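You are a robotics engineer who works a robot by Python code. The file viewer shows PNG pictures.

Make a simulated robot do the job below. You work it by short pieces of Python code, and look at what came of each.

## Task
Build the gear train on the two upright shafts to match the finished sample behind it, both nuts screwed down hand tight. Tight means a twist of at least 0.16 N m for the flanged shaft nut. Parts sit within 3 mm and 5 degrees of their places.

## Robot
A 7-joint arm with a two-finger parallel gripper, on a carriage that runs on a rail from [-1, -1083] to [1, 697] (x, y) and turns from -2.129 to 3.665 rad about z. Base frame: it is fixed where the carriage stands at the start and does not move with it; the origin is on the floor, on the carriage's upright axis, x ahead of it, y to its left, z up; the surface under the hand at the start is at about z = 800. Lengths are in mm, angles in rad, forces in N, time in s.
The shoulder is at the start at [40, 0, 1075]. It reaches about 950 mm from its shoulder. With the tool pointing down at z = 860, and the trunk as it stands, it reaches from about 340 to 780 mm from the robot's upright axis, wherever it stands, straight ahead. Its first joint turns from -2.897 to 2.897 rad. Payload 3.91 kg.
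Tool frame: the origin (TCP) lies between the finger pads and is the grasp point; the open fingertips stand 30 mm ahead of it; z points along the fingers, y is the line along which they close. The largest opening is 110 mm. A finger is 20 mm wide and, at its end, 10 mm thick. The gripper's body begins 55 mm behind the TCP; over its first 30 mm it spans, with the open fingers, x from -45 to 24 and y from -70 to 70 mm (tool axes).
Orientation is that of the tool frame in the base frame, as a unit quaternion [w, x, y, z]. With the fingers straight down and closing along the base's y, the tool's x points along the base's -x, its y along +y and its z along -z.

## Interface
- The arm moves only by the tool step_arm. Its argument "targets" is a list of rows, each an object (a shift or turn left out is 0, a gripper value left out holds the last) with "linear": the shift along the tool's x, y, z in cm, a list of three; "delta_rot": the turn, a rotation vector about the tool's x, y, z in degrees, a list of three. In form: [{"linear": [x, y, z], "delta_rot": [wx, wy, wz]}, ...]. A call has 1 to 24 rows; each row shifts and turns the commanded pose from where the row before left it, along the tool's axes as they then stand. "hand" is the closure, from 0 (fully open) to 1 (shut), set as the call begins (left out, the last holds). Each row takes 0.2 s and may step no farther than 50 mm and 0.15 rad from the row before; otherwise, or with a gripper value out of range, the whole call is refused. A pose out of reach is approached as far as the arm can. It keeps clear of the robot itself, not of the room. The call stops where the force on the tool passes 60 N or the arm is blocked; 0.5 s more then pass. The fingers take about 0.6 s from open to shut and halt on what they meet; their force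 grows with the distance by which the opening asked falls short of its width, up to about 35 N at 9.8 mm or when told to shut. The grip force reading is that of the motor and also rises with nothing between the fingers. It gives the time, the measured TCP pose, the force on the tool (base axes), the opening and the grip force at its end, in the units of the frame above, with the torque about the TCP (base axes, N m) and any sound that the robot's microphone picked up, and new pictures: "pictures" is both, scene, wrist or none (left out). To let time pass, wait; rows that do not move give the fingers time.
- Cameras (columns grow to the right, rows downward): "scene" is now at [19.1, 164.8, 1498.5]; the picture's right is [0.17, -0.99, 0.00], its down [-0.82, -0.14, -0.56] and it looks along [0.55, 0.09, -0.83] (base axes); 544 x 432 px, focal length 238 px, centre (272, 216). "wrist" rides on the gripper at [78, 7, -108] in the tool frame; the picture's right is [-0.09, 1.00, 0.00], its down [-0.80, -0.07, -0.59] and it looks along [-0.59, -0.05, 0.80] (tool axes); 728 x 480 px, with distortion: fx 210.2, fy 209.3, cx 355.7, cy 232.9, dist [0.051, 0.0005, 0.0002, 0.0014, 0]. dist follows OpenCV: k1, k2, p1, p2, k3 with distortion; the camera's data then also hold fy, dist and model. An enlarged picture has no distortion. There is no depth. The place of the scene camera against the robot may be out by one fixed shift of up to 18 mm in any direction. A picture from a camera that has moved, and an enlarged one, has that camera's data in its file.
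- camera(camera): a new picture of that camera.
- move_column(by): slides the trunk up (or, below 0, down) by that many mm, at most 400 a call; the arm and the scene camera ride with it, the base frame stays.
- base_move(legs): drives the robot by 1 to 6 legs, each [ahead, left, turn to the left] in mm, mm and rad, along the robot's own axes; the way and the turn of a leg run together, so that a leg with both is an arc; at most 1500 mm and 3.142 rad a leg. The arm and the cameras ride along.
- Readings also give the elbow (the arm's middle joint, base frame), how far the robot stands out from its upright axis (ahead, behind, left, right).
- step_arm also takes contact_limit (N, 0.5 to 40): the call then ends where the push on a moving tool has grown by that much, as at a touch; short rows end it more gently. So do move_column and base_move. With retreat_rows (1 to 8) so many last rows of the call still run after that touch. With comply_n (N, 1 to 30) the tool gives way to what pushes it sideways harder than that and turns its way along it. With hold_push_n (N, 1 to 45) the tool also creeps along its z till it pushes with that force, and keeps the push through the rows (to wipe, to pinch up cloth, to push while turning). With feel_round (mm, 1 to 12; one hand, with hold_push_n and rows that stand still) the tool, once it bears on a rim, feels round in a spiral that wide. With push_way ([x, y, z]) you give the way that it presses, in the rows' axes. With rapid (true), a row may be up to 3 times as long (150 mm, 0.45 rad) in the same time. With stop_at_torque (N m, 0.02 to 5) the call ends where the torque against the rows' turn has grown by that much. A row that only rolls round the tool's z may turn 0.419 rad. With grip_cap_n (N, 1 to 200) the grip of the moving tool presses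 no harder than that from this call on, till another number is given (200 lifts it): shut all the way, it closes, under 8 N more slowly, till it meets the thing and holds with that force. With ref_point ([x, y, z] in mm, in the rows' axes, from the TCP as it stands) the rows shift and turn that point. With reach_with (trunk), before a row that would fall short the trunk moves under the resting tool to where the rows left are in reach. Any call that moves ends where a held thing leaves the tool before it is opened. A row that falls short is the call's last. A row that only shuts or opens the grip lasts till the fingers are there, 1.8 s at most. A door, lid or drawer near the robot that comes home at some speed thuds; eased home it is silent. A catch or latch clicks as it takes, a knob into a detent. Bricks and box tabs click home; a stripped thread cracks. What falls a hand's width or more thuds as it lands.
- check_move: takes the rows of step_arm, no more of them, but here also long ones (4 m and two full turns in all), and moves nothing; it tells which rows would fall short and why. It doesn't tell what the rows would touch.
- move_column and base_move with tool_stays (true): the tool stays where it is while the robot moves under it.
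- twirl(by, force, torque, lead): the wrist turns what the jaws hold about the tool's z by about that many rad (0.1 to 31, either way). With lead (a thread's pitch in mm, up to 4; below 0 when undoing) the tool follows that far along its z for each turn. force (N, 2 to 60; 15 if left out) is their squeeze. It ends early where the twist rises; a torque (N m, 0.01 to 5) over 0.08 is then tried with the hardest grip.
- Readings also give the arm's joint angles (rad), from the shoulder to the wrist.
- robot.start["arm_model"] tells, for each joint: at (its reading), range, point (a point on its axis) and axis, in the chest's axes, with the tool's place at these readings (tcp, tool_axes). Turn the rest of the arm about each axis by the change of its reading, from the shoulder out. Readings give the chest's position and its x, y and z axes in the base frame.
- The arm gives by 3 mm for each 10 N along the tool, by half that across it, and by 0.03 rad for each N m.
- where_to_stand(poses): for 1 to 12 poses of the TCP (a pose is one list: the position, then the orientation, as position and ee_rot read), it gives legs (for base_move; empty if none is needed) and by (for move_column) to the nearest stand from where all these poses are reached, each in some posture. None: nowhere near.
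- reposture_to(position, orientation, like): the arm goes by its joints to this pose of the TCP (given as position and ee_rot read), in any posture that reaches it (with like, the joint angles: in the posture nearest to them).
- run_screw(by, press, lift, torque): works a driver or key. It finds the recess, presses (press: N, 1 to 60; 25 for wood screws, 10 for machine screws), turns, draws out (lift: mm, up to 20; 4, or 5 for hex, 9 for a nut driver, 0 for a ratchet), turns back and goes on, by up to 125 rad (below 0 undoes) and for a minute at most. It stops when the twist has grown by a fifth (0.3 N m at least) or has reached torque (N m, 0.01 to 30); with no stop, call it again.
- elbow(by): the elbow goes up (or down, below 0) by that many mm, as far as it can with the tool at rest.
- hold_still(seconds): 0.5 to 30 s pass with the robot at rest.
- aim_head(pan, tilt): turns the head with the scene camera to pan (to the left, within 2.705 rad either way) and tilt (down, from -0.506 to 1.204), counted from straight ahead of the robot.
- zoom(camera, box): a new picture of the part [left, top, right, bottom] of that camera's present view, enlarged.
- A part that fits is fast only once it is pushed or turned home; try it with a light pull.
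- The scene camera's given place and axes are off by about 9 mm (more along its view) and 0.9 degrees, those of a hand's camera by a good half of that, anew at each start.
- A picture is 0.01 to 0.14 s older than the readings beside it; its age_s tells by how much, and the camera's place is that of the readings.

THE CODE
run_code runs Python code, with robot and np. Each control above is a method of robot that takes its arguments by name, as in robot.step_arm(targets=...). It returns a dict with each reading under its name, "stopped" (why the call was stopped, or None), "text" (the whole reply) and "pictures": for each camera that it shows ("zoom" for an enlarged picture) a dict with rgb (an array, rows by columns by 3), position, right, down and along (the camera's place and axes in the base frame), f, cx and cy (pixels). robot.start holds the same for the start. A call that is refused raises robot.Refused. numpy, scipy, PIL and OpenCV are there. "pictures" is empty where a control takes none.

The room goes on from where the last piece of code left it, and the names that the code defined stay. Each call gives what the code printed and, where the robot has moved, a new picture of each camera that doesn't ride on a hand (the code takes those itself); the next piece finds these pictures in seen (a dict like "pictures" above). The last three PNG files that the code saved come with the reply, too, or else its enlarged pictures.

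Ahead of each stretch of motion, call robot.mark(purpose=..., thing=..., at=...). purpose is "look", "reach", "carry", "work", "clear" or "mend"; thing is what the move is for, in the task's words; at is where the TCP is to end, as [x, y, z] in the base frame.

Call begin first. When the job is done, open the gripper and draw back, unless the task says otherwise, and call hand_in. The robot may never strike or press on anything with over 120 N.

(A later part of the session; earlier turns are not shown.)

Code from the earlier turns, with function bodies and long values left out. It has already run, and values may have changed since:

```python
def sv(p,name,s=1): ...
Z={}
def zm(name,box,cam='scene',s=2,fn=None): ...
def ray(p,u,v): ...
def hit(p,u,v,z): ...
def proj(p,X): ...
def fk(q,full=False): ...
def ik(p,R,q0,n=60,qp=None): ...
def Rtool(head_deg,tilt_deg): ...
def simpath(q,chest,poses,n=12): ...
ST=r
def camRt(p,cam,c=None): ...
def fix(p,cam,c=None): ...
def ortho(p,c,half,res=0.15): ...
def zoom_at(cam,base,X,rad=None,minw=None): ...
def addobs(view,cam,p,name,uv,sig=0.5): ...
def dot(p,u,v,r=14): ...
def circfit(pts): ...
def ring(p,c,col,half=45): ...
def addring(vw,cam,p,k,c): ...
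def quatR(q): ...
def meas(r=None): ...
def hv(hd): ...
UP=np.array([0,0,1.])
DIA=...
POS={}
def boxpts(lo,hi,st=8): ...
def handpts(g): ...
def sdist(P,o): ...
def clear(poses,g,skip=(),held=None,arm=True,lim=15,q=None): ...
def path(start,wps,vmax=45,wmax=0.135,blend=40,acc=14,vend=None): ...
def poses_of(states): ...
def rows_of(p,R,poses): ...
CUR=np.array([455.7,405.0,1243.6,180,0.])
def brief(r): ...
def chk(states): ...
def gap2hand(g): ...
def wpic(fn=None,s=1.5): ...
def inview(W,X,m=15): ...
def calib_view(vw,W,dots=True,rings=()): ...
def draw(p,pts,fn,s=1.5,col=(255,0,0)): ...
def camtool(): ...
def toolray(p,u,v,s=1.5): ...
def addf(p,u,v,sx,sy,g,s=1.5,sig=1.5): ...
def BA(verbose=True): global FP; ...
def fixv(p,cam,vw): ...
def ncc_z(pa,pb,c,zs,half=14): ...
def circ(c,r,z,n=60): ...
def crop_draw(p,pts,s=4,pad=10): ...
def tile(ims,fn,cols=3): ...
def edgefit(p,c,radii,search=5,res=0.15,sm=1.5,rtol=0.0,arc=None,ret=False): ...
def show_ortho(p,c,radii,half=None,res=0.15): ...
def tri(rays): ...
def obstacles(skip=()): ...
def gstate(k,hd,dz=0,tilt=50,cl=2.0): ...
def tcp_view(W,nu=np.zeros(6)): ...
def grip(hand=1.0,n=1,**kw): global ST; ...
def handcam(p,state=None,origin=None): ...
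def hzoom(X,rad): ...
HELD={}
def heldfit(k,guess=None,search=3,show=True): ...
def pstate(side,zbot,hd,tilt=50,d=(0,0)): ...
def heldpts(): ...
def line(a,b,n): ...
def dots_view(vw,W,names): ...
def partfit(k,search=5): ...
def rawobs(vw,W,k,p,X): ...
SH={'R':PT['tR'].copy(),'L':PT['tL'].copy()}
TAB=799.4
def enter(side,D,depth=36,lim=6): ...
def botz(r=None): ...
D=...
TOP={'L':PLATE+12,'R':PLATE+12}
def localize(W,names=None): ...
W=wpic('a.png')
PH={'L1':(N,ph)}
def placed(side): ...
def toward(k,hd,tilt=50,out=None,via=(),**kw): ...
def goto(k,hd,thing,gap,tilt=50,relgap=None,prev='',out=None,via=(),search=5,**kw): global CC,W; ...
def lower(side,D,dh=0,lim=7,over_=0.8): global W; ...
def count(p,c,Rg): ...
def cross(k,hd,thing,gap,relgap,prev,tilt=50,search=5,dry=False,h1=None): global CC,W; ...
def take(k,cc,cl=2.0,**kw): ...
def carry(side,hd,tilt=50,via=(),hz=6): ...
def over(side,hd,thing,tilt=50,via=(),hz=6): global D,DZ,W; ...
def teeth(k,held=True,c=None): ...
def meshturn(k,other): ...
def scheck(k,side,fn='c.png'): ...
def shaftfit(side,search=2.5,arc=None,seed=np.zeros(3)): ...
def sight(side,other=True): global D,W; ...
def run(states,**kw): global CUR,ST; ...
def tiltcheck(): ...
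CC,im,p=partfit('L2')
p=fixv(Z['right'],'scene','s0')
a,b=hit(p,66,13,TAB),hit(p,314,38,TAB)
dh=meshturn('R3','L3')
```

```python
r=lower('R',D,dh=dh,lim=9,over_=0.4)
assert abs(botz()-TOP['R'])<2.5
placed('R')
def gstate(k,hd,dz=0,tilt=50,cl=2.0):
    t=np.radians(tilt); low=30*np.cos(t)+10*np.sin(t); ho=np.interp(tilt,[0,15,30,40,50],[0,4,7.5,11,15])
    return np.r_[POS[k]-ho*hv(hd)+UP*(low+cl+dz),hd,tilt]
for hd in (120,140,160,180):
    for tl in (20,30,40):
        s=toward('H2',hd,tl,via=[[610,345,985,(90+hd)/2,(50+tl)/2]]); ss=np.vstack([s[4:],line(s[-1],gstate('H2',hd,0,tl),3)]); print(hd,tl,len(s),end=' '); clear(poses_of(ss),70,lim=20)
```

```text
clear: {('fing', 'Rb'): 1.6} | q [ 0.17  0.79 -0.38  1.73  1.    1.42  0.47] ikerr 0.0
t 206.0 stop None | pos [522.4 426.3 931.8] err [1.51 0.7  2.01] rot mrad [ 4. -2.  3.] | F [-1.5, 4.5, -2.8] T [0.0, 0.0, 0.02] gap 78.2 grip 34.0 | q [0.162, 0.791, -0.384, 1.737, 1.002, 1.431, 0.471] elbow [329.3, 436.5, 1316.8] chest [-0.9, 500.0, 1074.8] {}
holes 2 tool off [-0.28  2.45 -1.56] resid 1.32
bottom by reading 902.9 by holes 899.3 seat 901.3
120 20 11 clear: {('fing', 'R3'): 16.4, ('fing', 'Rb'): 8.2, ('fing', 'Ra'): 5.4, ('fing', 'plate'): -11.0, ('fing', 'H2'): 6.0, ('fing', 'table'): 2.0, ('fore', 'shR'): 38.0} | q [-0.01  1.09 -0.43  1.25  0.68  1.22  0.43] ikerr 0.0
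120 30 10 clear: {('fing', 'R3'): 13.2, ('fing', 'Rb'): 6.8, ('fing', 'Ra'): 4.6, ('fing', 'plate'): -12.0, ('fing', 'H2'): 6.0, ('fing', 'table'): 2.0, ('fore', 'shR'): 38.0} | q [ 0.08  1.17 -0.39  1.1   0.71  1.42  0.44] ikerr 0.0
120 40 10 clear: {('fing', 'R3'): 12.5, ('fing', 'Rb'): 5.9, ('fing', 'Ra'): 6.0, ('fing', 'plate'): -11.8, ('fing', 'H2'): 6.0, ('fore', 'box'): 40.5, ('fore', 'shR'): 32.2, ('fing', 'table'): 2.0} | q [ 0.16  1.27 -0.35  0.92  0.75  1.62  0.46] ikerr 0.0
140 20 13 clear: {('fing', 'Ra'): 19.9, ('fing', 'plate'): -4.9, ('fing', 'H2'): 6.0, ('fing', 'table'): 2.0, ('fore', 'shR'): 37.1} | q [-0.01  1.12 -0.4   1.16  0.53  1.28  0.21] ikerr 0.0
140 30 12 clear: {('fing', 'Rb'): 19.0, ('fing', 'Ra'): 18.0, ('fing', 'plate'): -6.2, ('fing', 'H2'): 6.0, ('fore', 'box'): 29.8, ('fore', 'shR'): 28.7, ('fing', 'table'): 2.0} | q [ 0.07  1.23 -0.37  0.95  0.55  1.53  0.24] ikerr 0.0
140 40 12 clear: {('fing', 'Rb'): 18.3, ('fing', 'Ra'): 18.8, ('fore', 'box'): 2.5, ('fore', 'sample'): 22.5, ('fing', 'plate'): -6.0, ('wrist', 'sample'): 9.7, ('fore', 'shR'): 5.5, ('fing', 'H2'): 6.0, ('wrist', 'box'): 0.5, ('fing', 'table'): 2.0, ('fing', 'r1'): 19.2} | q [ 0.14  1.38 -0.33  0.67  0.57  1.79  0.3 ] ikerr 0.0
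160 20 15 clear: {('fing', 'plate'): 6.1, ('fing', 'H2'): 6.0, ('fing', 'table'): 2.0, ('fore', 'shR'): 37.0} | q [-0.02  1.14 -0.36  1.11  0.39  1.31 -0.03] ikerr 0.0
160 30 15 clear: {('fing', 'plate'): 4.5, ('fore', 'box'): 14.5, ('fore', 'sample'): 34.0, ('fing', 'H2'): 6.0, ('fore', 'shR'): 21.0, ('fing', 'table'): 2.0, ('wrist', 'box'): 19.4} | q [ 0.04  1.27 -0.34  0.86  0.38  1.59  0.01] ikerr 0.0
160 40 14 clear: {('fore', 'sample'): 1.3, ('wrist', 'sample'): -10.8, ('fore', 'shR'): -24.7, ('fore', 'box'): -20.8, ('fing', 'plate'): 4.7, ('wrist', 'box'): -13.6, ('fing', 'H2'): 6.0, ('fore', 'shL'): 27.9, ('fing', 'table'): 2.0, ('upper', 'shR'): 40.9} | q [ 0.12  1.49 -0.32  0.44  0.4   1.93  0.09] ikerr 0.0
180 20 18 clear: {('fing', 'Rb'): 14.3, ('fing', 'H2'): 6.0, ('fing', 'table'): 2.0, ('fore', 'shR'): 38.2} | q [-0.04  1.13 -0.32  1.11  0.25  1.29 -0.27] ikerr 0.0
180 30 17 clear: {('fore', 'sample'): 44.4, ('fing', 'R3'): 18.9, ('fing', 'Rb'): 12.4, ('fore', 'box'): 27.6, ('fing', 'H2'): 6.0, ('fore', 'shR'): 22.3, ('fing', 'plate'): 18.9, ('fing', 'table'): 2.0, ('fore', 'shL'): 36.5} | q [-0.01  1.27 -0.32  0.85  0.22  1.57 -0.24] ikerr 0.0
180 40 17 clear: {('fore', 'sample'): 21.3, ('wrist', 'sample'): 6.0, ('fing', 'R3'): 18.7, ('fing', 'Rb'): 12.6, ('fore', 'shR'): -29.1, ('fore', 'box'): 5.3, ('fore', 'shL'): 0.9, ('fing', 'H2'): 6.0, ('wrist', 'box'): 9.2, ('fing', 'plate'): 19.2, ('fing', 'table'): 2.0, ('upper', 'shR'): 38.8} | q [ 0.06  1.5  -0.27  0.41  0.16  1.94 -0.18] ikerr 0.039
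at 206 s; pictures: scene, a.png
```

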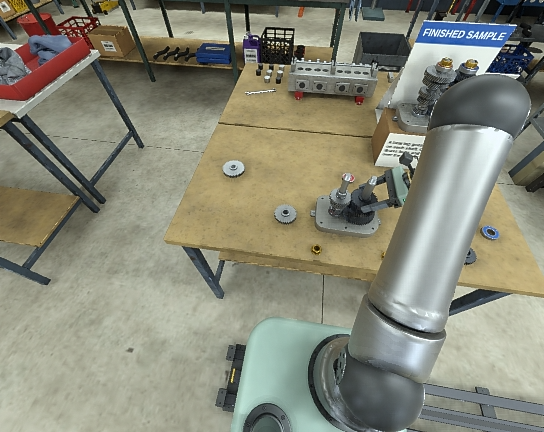

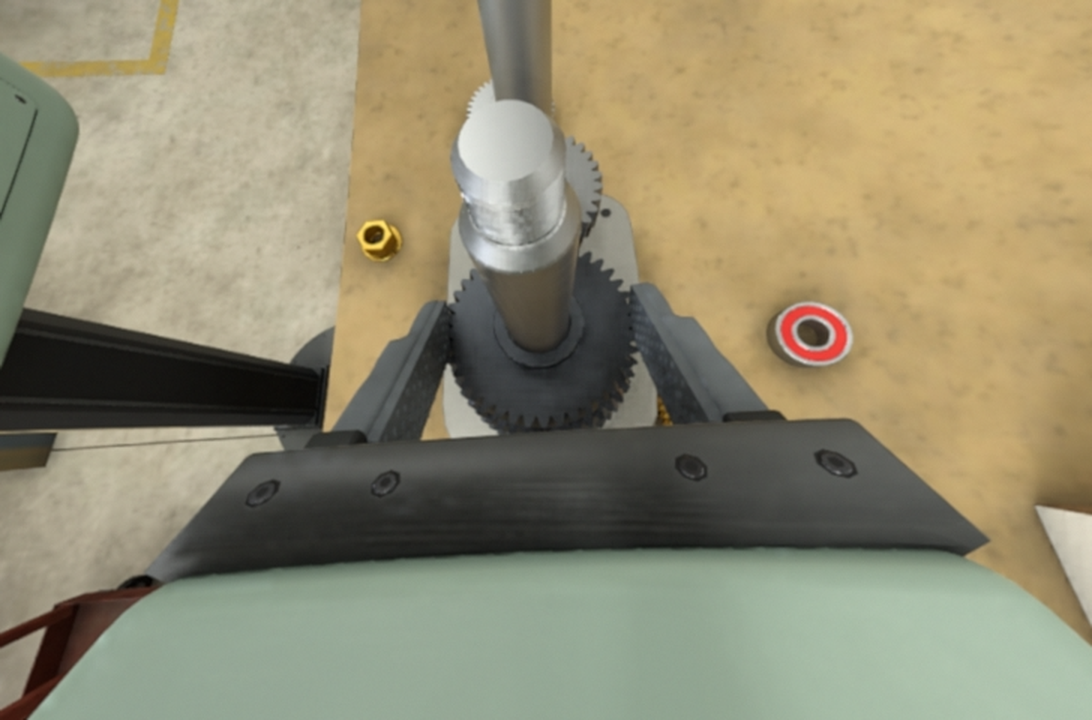

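```python
s=toward('H2',175,22,via=[[625,345,985,135,32]]); ss=np.vstack([s,line(s[-1],gstate('H2',175,0,22),3)]); clear(poses_of(ss[4:]),72,lim=25); clear(poses_of(ss[:5]),96,lim=20); chk(ss)
goto('H2',175,'second brass hub',72,tilt=22,relgap=94,prev='third dark gear on the right shaft',via=[[625,345,985,135,32]])
```

```text
clear: {('fing', 'Rb'): 18.2, ('fing', 'Ra'): 24.8, ('fing', 'H2'): 7.0, ('fing', 'plate'): 16.3, ('fing', 'table'): 2.0, ('fore', 'shR'): 35.8, ('fore', 'box'): 48.8} | q [-0.03  1.16 -0.34  1.06  0.29  1.36 -0.21] ikerr 0.0
clear: {('fing', 'R3'): 5.9, ('fing', 'Rb'): 8.5} | q [ 0.19  0.89 -0.41  1.32  0.75  1.66  0.48] ikerr 0.0
every row is in reach
clear: {('fing', 'R3'): 4.9, ('fing', 'Rb'): 8.5, ('fing', 'table'): 2.0} | q [-0.03  1.16 -0.35  1.06  0.29  1.36 -0.21] ikerr 0.0
17 rows
t 208.0 stop None | pos [520.5 424.9 931. ] err [-0.39 -0.7   1.21] rot mrad [ 0. -2.  3.] | F [-0.6, 0.3, -0.4] T [0.01, -0.02, 0.0] gap 94.2 grip 0.0 | q [0.161, 0.791, -0.384, 1.74, 1.004, 1.426, 0.471] elbow [330.4, 435.2, 1319.4] chest [-0.8, 499.7, 1074.8] {}
t 209.3 stop None | pos [547.  371.5 973.7] err [-1.03  0.    1.51] rot mrad [-3.  0.  3.] | F [-0.6, -0.2, 0.4] T [0.0, -0.02, 0.01] gap 94.2 grip 0.0 | q [0.204, 0.836, -0.408, 1.45, 0.813, 1.611, 0.501] elbow [336.2, 421.7, 1305.5] chest [-1.2, 499.8, 1074.8] {}
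t 212.4 stop None | pos [631.5 414.4 863.9] err [-0.21  0.26  0.94] rot mrad [ 1.  5. -3.] | F [0.2, -0.5, 0.1] T [0.01, -0.02, 0.02] gap 72.1 grip 0.1 | q [-0.03, 1.107, -0.34, 1.072, 0.271, 1.396, -0.201] elbow [396.3, 496.3, 1213.0] chest [-0.9, 499.8, 1075.0] {}
part H2 at [626.01 415.76 815.4 ] shift [-0.09  1.14  0.  ] r [12.68] score 5.5
at 212 s; pictures: scene, a.png, b.png
```

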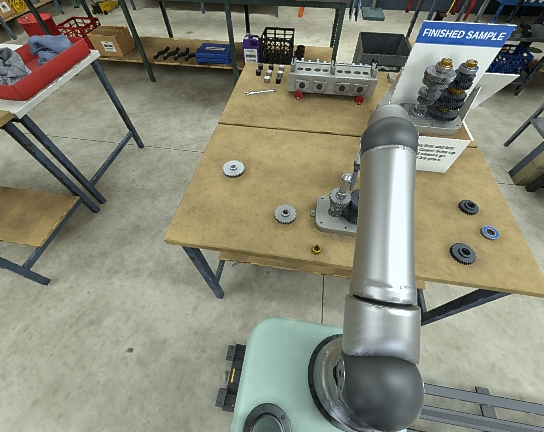

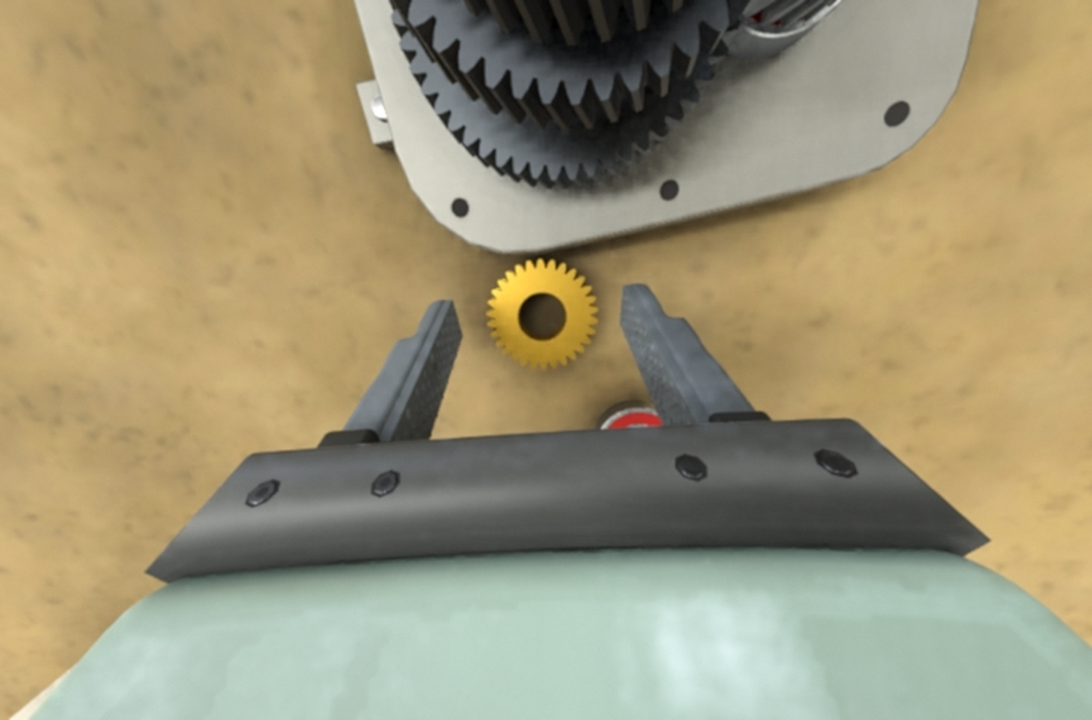

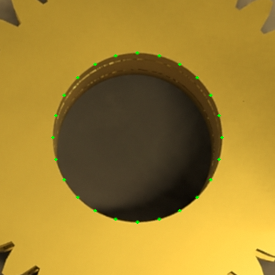

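```python
im0=take('H2',CC,cl=1.6)
assert 48<ST['finger_gap']<60
via=[np.r_[CUR[:2]+[4,0],CUR[2]+150,165,22]]
s=carry('R',135,22,via)
full=path(s[-1],[pstate('R',TOP['R'],135,22)],vmax=8); clear(poses_of(full),70,skip=['H2'],lim=20)
```

```text
clear: {('fing', 'H2'): 7.1, ('fing', 'table'): 1.6} | q [-0.03  1.16 -0.33  1.06  0.28  1.35 -0.2 ] ikerr 0.0
t 213.7 stop None | pos [629.6 414.6 833.3] err [-2.02 -0.67  0.74] rot mrad [0. 5. 4.] | F [-0.3, -0.7, -0.3] T [-0.03, 0.01, 0.01] gap 72.1 grip 0.1 | q [-0.024, 1.155, -0.328, 1.063, 0.272, 1.356, -0.202] elbow [402.1, 495.1, 1192.6] chest [-0.9, 499.8, 1075.0] {}
t 214.7 stop None | pos [629.6 414.7 833.2] err [-2.02 -0.57  0.64] rot mrad [0. 5. 4.] | F [1.1, -1.1, 0.2] T [-0.05, 0.01, 0.01] gap 54.9 grip 34.9 | q [-0.024, 1.155, -0.328, 1.063, 0.272, 1.356, -0.202] elbow [402.1, 495.1, 1192.6] chest [-0.9, 499.8, 1075.0] {}
held H2 rel [ -5.18   0.53 -17.48] shift [0.43 0.03 0.  ] r [12.78] score 5.3
clear: {('fing', 'table'): 12.0, ('held', 'plate'): 6.4, ('held', 'table'): 10.1, ('held', 'shR'): 9.1} | q [-0.12  0.56 -0.48  1.58  0.42  1.44  0.32] ikerr 0.0
13 rows
clear: {('fing', 'R3'): 1.9, ('body', 'shR'): 5.1, ('fing', 'L3'): 9.6} | q [-0.1   0.69 -0.44  1.65  0.47  1.25  0.24] ikerr 0.0
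at 215 s; pictures: scene, 423_zoom.png
```

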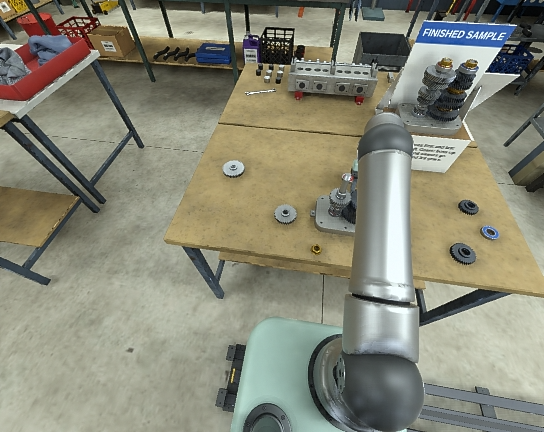

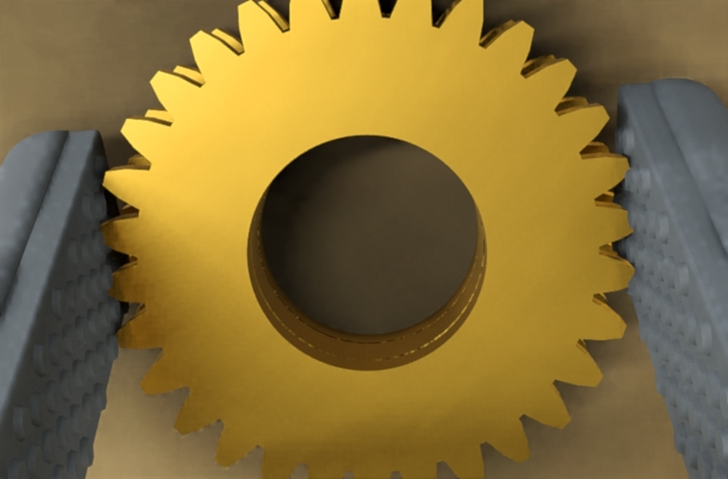

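```python
def sight(side,other=True,arc='auto'):
    global W,D
    k=HELD['k']; hd=CUR[3]
    im=heldfit(k); W=wpic('a.png'); ims=[im]
    o='L' if side=='R' else 'R'; half=110 if side=='R' else 70
    v=SH[side]-handcam(W)['position']; vd=np.degrees(np.arctan2(v[1],v[0])); ang=np.degrees(np.arctan2(np.hypot(*v[:2]),-v[2])); print('view',round(ang,1))
    if ang<13: half+=50
    if arc=='auto': arc=(vd-half,vd+half)
    if other:
        d2,im2,p2=shaftfit(o,search=5); ims.append(im2)
        d,im1,p=shaftfit(side,arc=arc,search=1.5,seed=d2)
        X,e=tri([(SH[side],ray(p,*proj(p,SH[side]+d)[0])),(SH[o],ray(p2,*proj(p2,SH[o]+d2)[0]))]); print('tool off by two tops',X-p['position'],'resid',round(e,2))
    else: d,im1,p=shaftfit(side,arc=arc,search=2.5)
    ims.append(im1); D=d[:2].copy()
    if k[0] in 'RL':
        N,ph,im=teeth(k); PH[k]=(N,ph); ims.append(im)
    tile(ims,'b.png',2)
over('R',130,'second brass hub onto the right shaft',tilt=22,via=via)
```

```text
clear: {('fing', 'table'): 12.7, ('held', 'plate'): 6.4, ('held', 'table'): 10.8, ('held', 'shR'): 9.1} | q [-0.12  0.55 -0.49  1.59  0.44  1.42  0.38] ikerr 0.0
13 rows
t 217.7 stop None | pos [ 524.1  436.3 1049.3] err [0.04 0.06 1.09] rot mrad [-0.  7.  3.] | F [-0.2, 0.8, -1.4] T [0.01, 0.0, 0.01] gap 54.9 grip 34.6 | q [-0.122, 0.553, -0.483, 1.593, 0.44, 1.424, 0.384] elbow [271.1, 506.6, 1378.5] chest [-0.7, 499.8, 1074.9] {}
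held H2 rel [ -3.29   4.05 -17.48] shift [-0.    0.01  0.  ] r [12.82] score 2.9
view 9.6
shaft L off [0.25 0.28 0.  ] score 2.82
shaft R off [0.2  0.13 0.  ] score 3.13
tool off by two tops [-0.2  -0.18 -0.31] resid 0.02
at 218 s; pictures: scene, a.png, b.png
```

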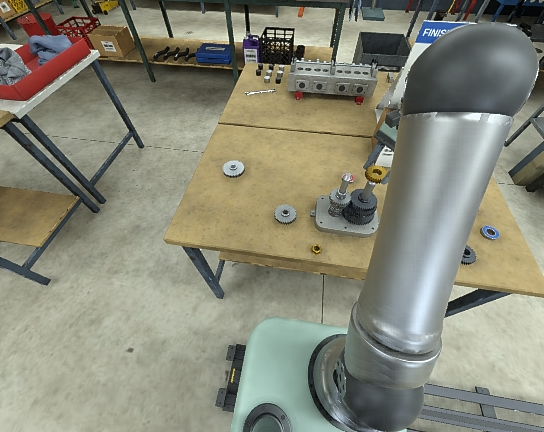

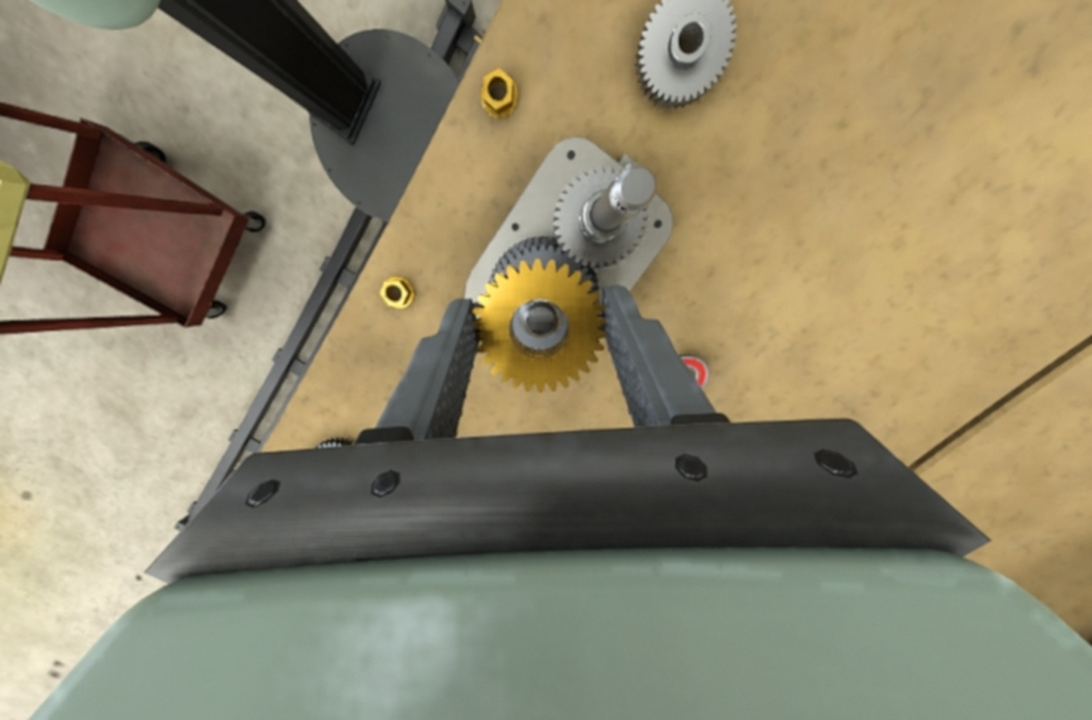

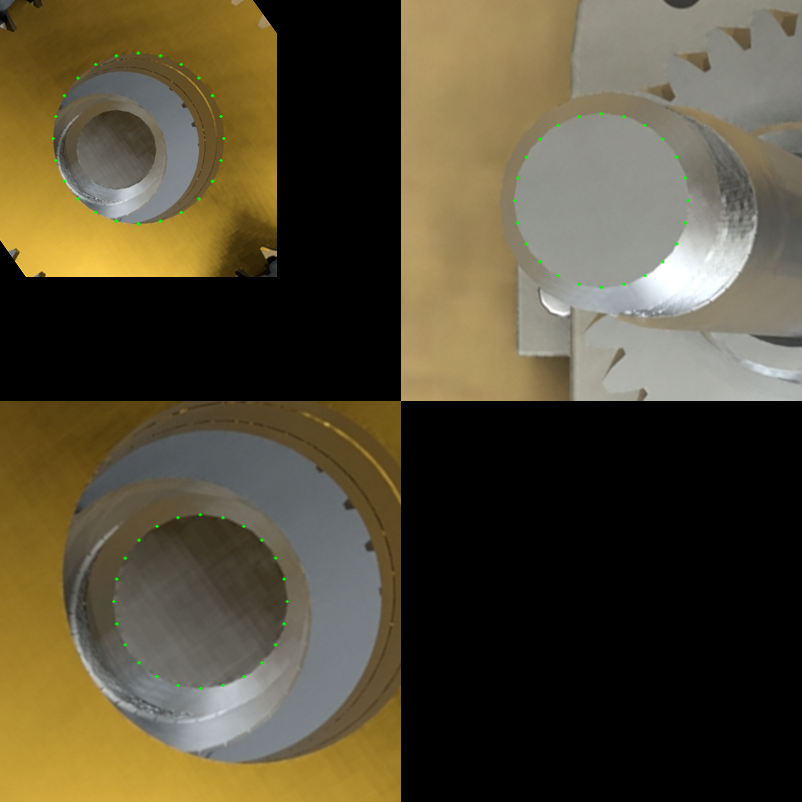

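```python
r=lower('R',D,lim=7,over_=0.5)
assert abs(botz()-TOP['R'])<2.5
placed('R')
s=toward('R4',115,22,out=np.r_[-35*hv(130)[:2],55]); ss=np.vstack([s,line(s[-1],gstate('R4',115,0,22),3)]); clear(poses_of(ss),86,lim=20); chk(ss)
```

```text
clear: {('fing', 'R3'): 1.4, ('body', 'shR'): 4.6} | q [-0.1   0.68 -0.45  1.67  0.51  1.24  0.3 ] ikerr 0.0
t 222.1 stop None | pos [523.8 437.  956. ] err [-0.38  0.69 -0.24] rot mrad [1. 4. 2.] | F [-1.7, 3.2, -0.4] T [0.09, 0.02, 0.03] gap 54.9 grip 35.0 | q [-0.108, 0.681, -0.466, 1.67, 0.515, 1.25, 0.293] elbow [304.5, 513.2, 1347.7] chest [-1.0, 500.0, 1075.0] {}
holes 2 tool off [-0.32 -0.49  1.34] resid 0.07
bottom by reading 922.5 by holes 924.1 seat 923.3
clear: {('fing', 'R3'): 10.3, ('fing', 'H2'): 13.9, ('body', 'shR'): 13.9, ('fing', 'R4'): 7.0, ('fing', 'table'): 2.0} | q [ 0.53  1.1  -0.53  1.28  0.58  1.3  -0.04] ikerr 0.0
every row is in reach
at 222 s; pictures: scene, a.png
```

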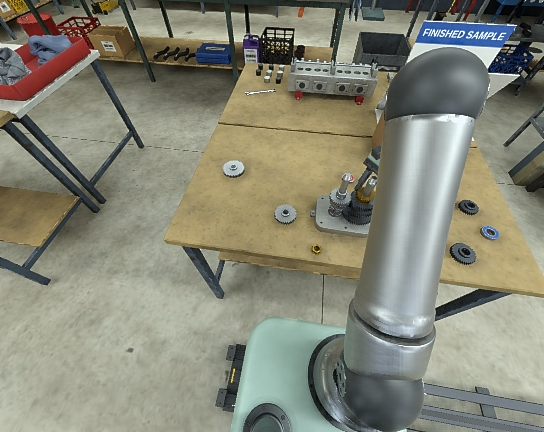

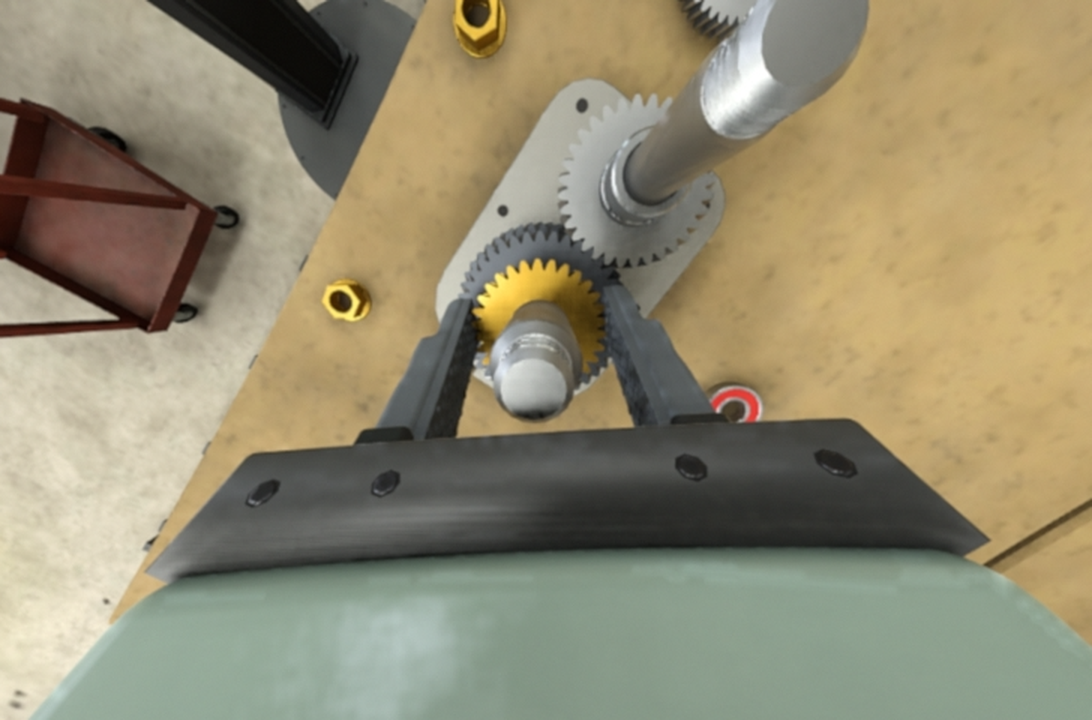

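```python
goto('R4',118,'fourth dark gear',86,tilt=22,prev='second brass hub on the right shaft',out=np.r_[-35*hv(130)[:2],55])
scheck('H2','R');
```

```text
clear: {('fing', 'R4'): 7.0, ('fing', 'table'): 2.0} | q [ 0.53  1.1  -0.52  1.27  0.56  1.3  -0.08] ikerr 0.0
13 rows
t 222.6 stop None | pos [524.  435.5 955.9] err [-0.18 -0.81 -0.34] rot mrad [-2.  3.  1.] | F [0.1, 0.8, -0.2] T [0.02, -0.02, 0.02] gap 85.8 grip 0.1 | q [-0.11, 0.681, -0.466, 1.672, 0.513, 1.244, 0.293] elbow [304.7, 511.1, 1349.0] chest [-1.0, 499.7, 1075.0] {}
t 225.6 stop None | pos [437.3 100.1 864.8] err [0.53 0.41 1.84] rot mrad [-3.  3.  4.] | F [-0.2, -0.3, 0.0] T [0.0, 0.02, 0.0] gap 85.8 grip 0.1 | q [0.517, 1.049, -0.543, 1.285, 0.541, 1.342, -0.07] elbow [331.0, 309.7, 1234.2] chest [0.1, 498.3, 1073.9] {}
part R4 at [432.89 106.14 821.4 ] shift [-1.24  1.48  0.  ] r [12.8  17.99] score 3.1
at 226 s; pictures: scene, a.png, b.png, c.png
```

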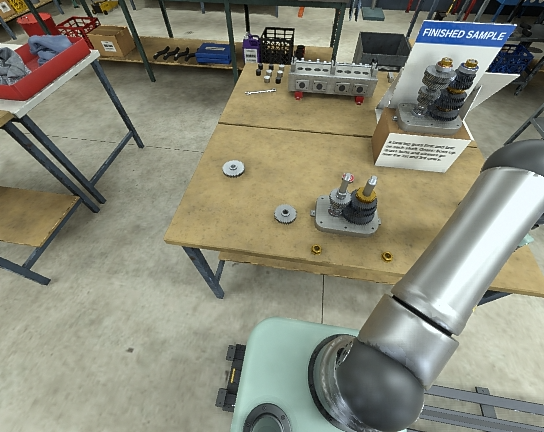

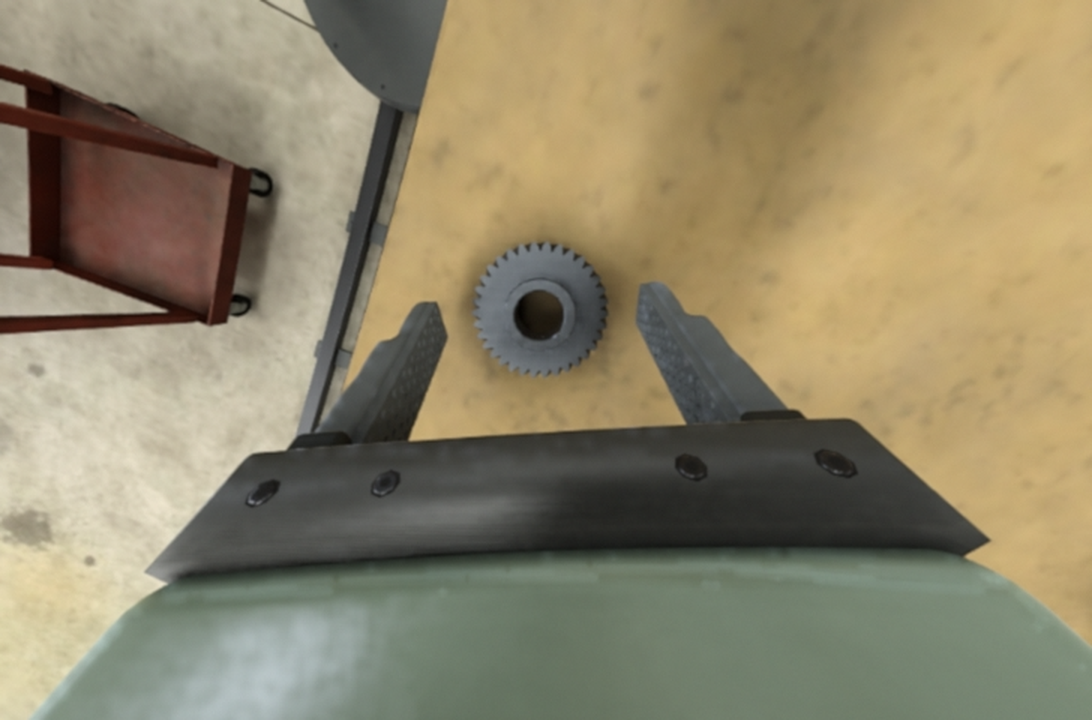

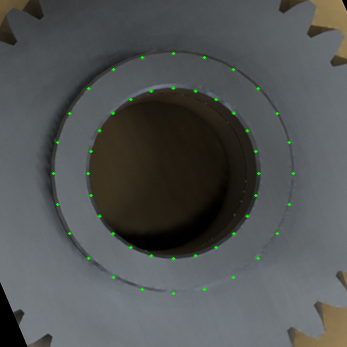

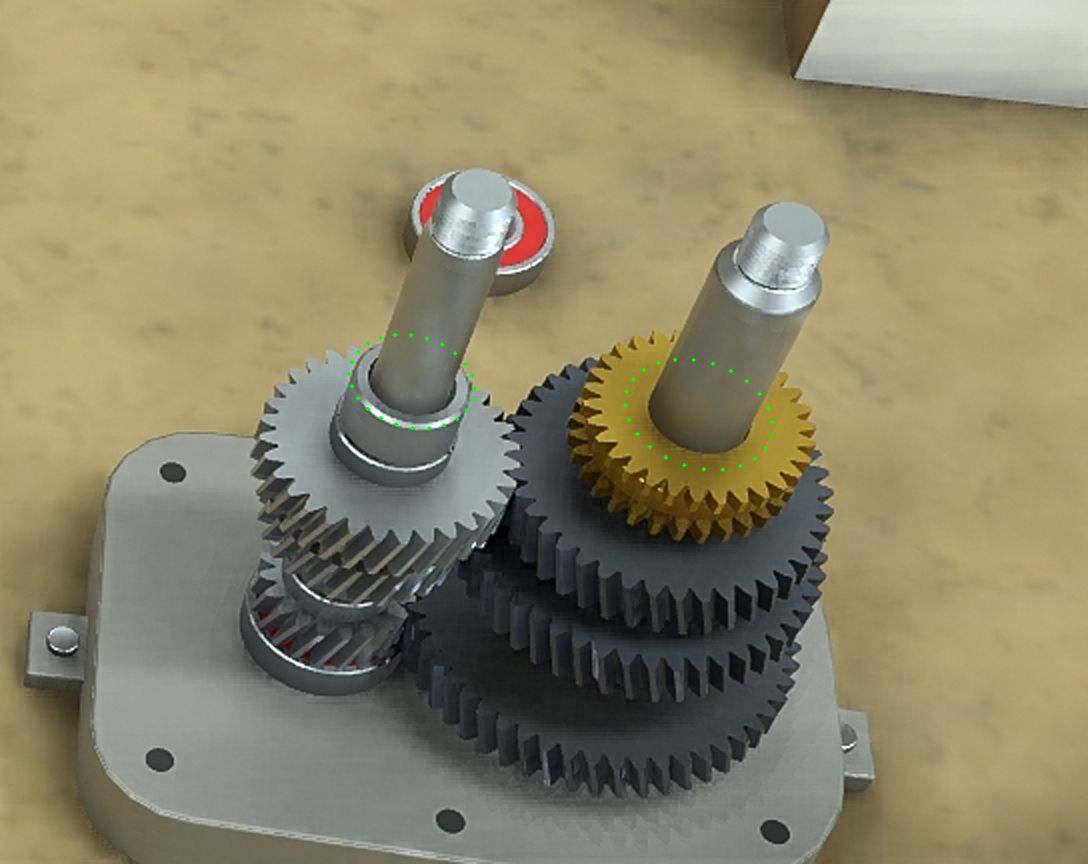

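```python
im0=take('R4',CC,cl=1.2)
assert 62<ST['finger_gap']<73
over('R',125,'fourth dark gear onto the right shaft',tilt=22,hz=7)
```

```text
clear: {('fing', 'R4'): 6.9, ('fing', 'table'): 1.2} | q [ 0.52  1.1  -0.53  1.29  0.56  1.29 -0.08] ikerr 0.0
t 226.9 stop None | pos [435.4 100.8 834.3] err [-0.14 -0.37  2.14] rot mrad [-6.  2.  3.] | F [0.0, -0.8, -0.4] T [0.05, -0.01, 0.01] gap 85.8 grip 0.1 | q [0.525, 1.094, -0.524, 1.286, 0.553, 1.295, -0.077] elbow [337.5, 305.6, 1217.1] chest [0.1, 498.2, 1073.9] {}
t 227.8 stop None | pos [435.5 101.  834.3] err [-0.04 -0.17  2.14] rot mrad [-2.  4.  3.] | F [-0.3, 1.1, 0.9] T [-0.06, -0.04, -0.06] gap 65.8 grip 35.0 | q [0.525, 1.094, -0.524, 1.286, 0.553, 1.295, -0.075] elbow [337.5, 305.6, 1217.1] chest [0.1, 498.3, 1073.9] {}
held R4 rel [ -2.81   4.75 -11.76] shift [-0.17 -0.23  0.  ] r [12.88 18.16] score 3.0
clear: {('fing', 'table'): 11.6, ('held', 'table'): 9.4, ('held', 'shR'): 13.5} | q [-0.14  0.54 -0.52  1.61  0.48  1.41  0.44] ikerr 0.0
16 rows
t 231.4 stop None | pos [ 525.   435.3 1048.8] err [ 0.86 -0.61 -0.69] rot mrad [-6. -2.  2.] | F [0.1, 0.3, -4.2] T [-0.02, -0.02, 0.02] gap 65.8 grip 34.7 | q [-0.141, 0.546, -0.522, 1.613, 0.478, 1.405, 0.435] elbow [265.4, 511.2, 1385.0] chest [1.3, 498.7, 1075.1] {}
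held R4 rel [ -3.38   4.39 -11.76] shift [-0.01  0.03  0.  ] r [12.95 18.15] score 2.1
view 9.5
shaft L off [-0.71  1.28  0.  ] score 2.76
shaft R off [-0.73  0.86  0.  ] score 4.26
tool off by two tops [ 0.78 -0.99 -0.91] resid 0.01
teeth R4 34 phase -2.35
at 231 s; pictures: scene, a.png, b.png
```

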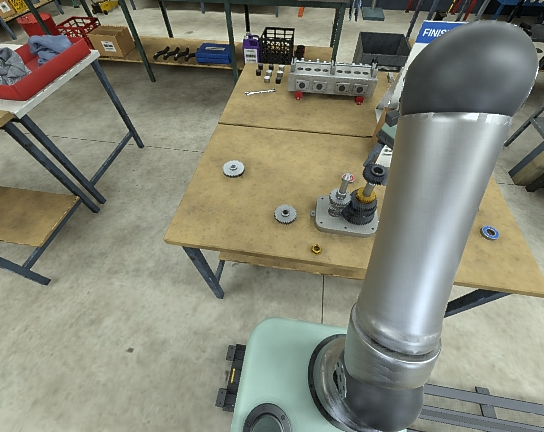

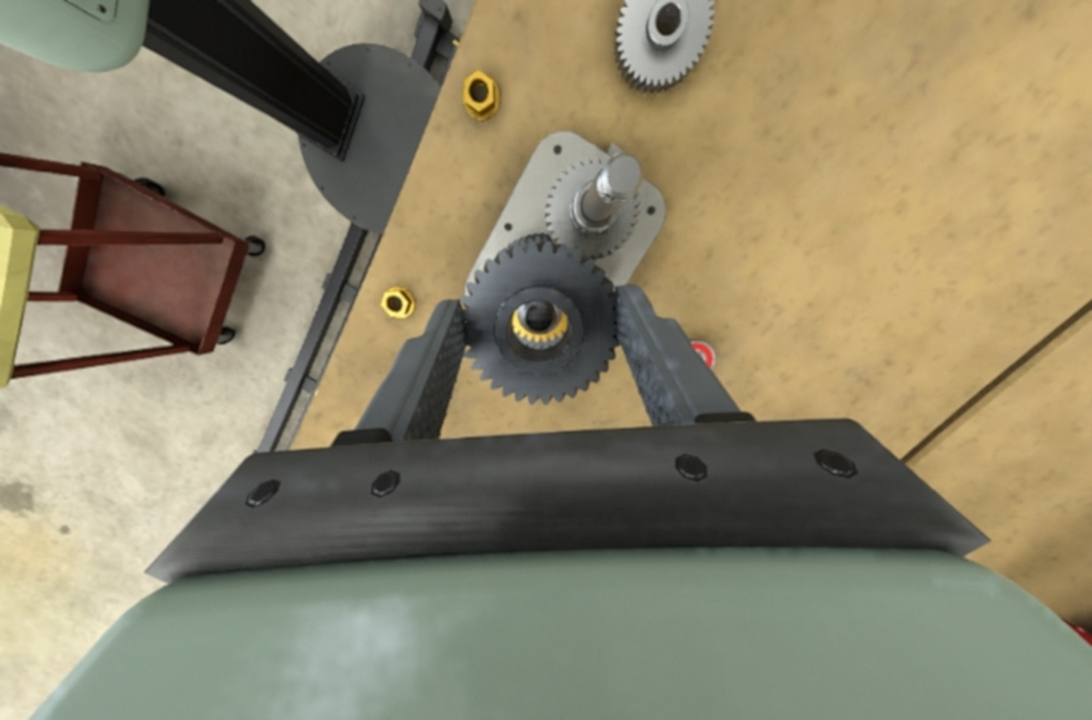

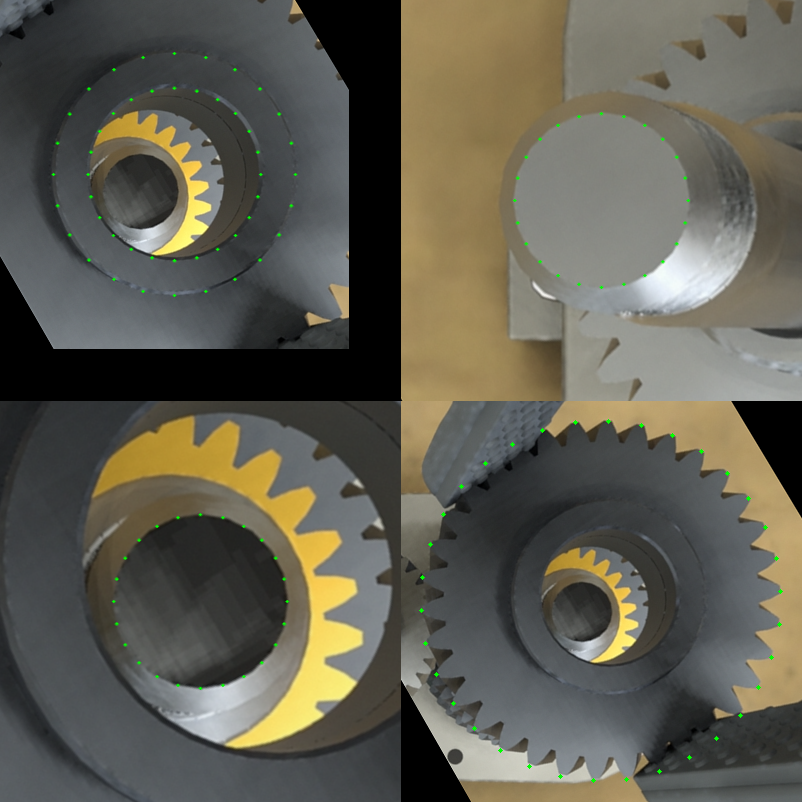

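```python
r=lower('R',D,lim=8,over_=0.4)
assert abs(botz()-TOP['R'])<2.5
placed('R')
OUT=np.r_[-8*hv(125)[:2],85]; VIA=[[515,560,1080,190,16]]
s=toward('L4',240,22,out=OUT,via=VIA,wmax=0.145); ss=np.vstack([s,line(s[-1],gstate('L4',240,0,22),3)]); print(len(s)); clear(poses_of(ss),94,lim=20); chk(ss)
```

```text
clear: {('fing', 'H2'): 10.0} | q [-0.12  0.64 -0.49  1.69  0.54  1.25  0.36] ikerr 0.0
t 235.2 stop None | pos [523.  436.9 973. ] err [-0.64  0.42  0.38] rot mrad [-7.  1. -0.] | F [0.8, -0.3, -0.7] T [-0.01, 0.07, 0.03] gap 65.8 grip 35.6 | q [-0.115, 0.642, -0.48, 1.684, 0.529, 1.255, 0.37] elbow [293.4, 511.7, 1357.5] chest [1.1, 498.7, 1075.1] {}
holes 3 tool off [ 0.7  -1.31  0.21] resid 0.32
bottom by reading 939.2 by holes 939.1 seat 939.3
20
clear: {('fing', 'R4'): 10.8, ('fing', 'shL'): 7.6, ('fing', 'L4'): 7.0, ('fing', 'table'): 2.0} | q [-0.55  0.88 -0.11  1.63 -0.15  0.96 -0.48] ikerr 0.0
every row is in reach
at 235 s; pictures: scene, a.png
```

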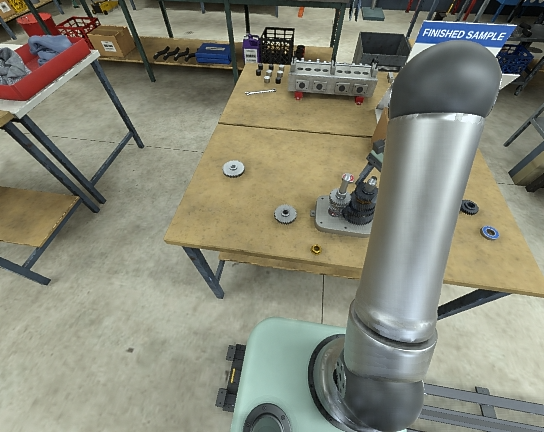

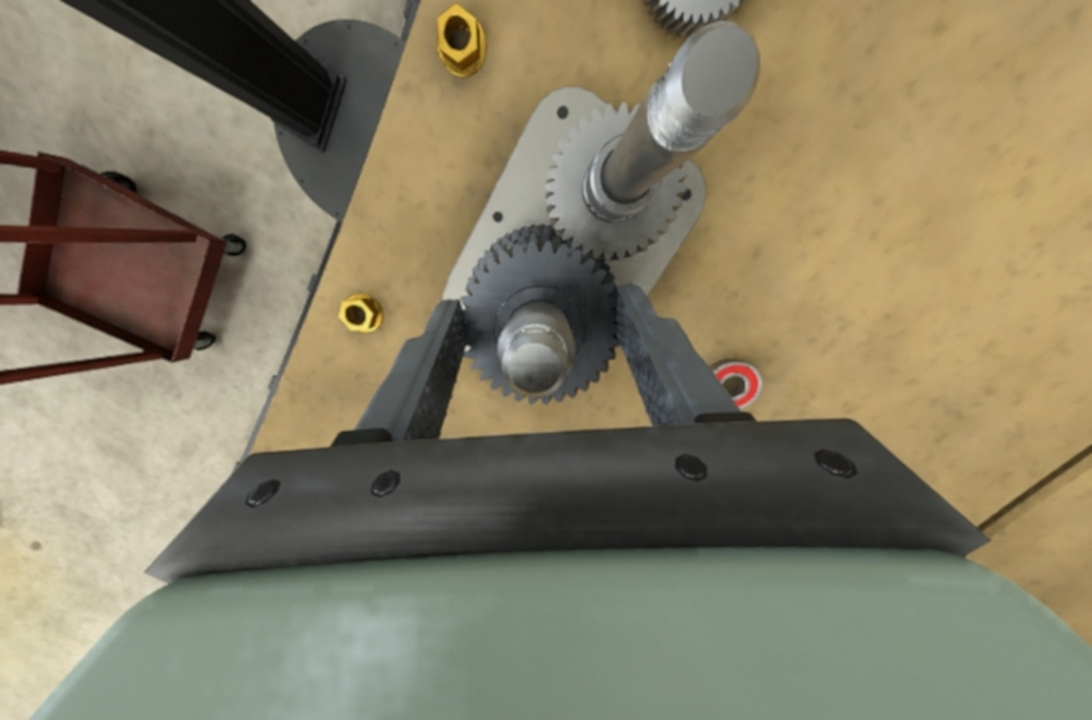

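```python
OUT=np.r_[-8*hv(125)[:2],100]; VIA=[[512,600,1090,195,16]]
s=toward('L4',240,22,out=OUT,via=VIA,wmax=0.145); clear(poses_of(s),94,lim=30)
goto('L4',240,'fourth light gear',94,tilt=22,prev='fourth dark gear on the right shaft',out=OUT,via=VIA,wmax=0.145)
```

```text
clear: {('fing', 'R3'): 29.3, ('fing', 'R4'): 10.8, ('fing', 'H2'): 22.1, ('body', 'shR'): 29.3, ('fing', 'L4'): 12.3} | q [-0.55  0.82 -0.12  1.64 -0.15  1.01 -0.49] ikerr 0.0
clear: {('fing', 'L4'): 7.0, ('fing', 'table'): 2.0} | q [-0.55  0.88 -0.11  1.63 -0.15  0.96 -0.48] ikerr 0.0
20 rows
t 235.8 stop None | pos [524.2 436.  972.9] err [ 0.56 -0.48  0.28] rot mrad [-7.  1. -0.] | F [-0.1, -0.5, 0.0] T [0.0, -0.01, -0.01] gap 94.2 grip 0.0 | q [-0.115, 0.644, -0.48, 1.684, 0.529, 1.253, 0.37] elbow [292.7, 509.8, 1360.6] chest [1.1, 498.8, 1075.1] {}
t 240.2 stop None | pos [501.5 684.9 862.1] err [-0.51 -0.42 -0.86] rot mrad [-3.  3.  3.] | F [0.2, 1.0, 0.6] T [-0.02, 0.01, 0.0] gap 94.2 grip 0.1 | q [-0.553, 0.82, -0.12, 1.637, -0.145, 1.019, -0.496] elbow [301.2, 656.2, 1304.8] chest [-0.6, 500.0, 1074.1] {}
part L4 at [500.06 681.36 821.4 ] shift [0.87 0.91 0.  ] r [10.29 15.73] score 3.9
at 240 s; pictures: scene, a.png, b.png
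```

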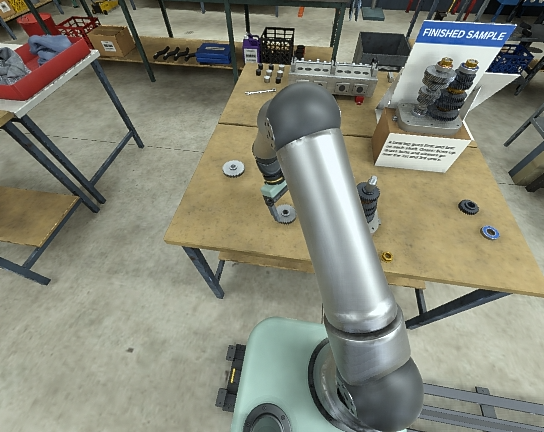

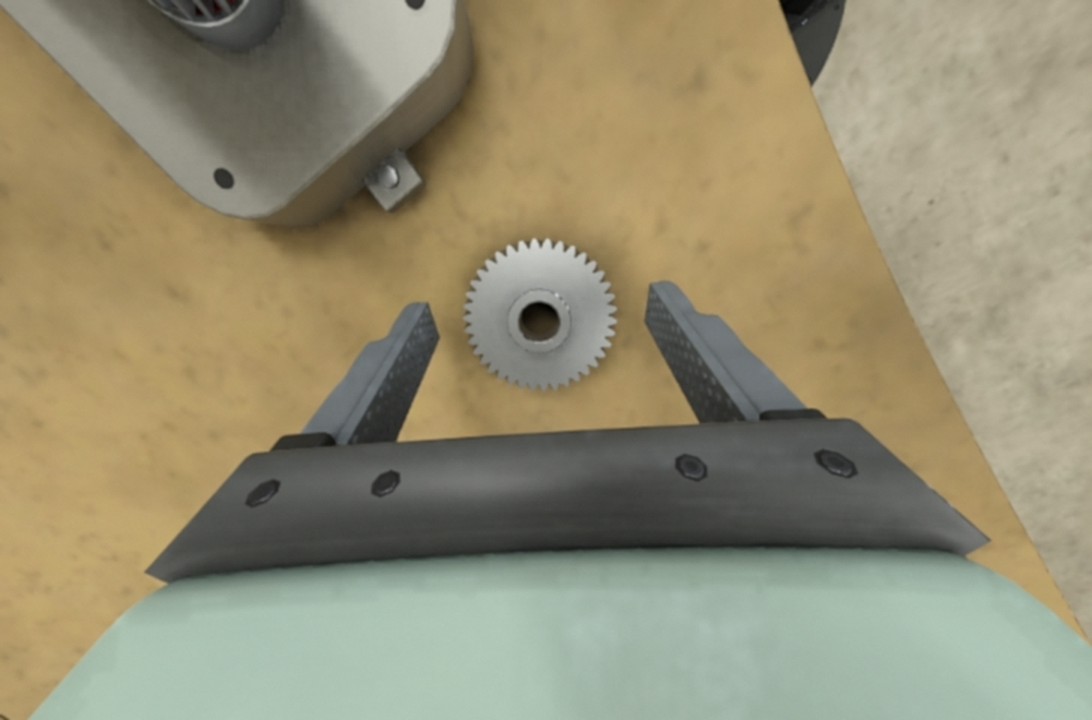

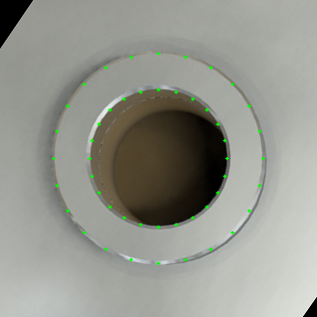

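```python
im0=take('L4',CC,cl=2.2)
assert 70<ST['finger_gap']<81
over('L',250,'fourth light gear onto the left shaft',tilt=22,hz=7)
dh=meshturn('L4','R4')
```

```text
clear: {('fing', 'L4'): 7.1, ('fing', 'table'): 2.2} | q [-0.55  0.88 -0.12  1.62 -0.14  0.97 -0.49] ikerr 0.0
t 241.5 stop None | pos [502.2 686.3 833. ] err [-0.68  0.07 -0.16] rot mrad [-4.  5.  3.] | F [1.0, 0.5, -0.1] T [0.01, 0.04, -0.02] gap 94.2 grip 0.1 | q [-0.552, 0.88, -0.117, 1.623, -0.145, 0.976, -0.485] elbow [311.3, 661.5, 1286.1] chest [-0.5, 500.1, 1074.1] {}
t 242.5 stop None | pos [502.3 686.4 833.2] err [-0.58  0.17  0.04] rot mrad [-4.  5.  1.] | F [0.0, -0.4, -0.2] T [0.13, 0.02, -0.05] gap 74.0 grip 35.3 | q [-0.552, 0.88, -0.117, 1.623, -0.145, 0.976, -0.485] elbow [311.3, 661.5, 1286.1] chest [-0.5, 500.1, 1074.1] {}
held L4 rel [ -3.27  -5.54 -11.78] shift [-0.46 -0.66  0.  ] r [10.26 16.  ] score 3.6
clear: {('fing', 'table'): 8.9, ('held', 'table'): 6.7} | q [-0.32  0.44 -0.19  1.71 -0.27  1.2  -0.95] ikerr 0.0
15 rows
t 245.9 stop None | pos [ 523.1  518.3 1049.8] err [-0.02 -0.01  0.52] rot mrad [-1.  3. -0.] | F [0.0, -0.5, -3.7] T [0.02, 0.04, -0.01] gap 74.0 grip 35.1 | q [-0.328, 0.443, -0.195, 1.707, -0.272, 1.201, -0.955] elbow [230.2, 556.0, 1400.3] chest [-0.3, 500.1, 1074.5] {}
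held L4 rel [ -2.37  -6.23 -11.78] shift [-0.11 -0.2   0.  ] r [10.51 15.82] score 3.7
view 9.1
shaft R off [-0.25 -0.04  0.  ] score 5.54
shaft L off [-0.32  0.37  0.  ] score 2.86
tool off by two tops [ 0.35 -0.25 -0.87] resid 0.04
teeth L4 38 phase 2.76
mesh turn 4.08
at 246 s; pictures: scene, a.png, b.png
```

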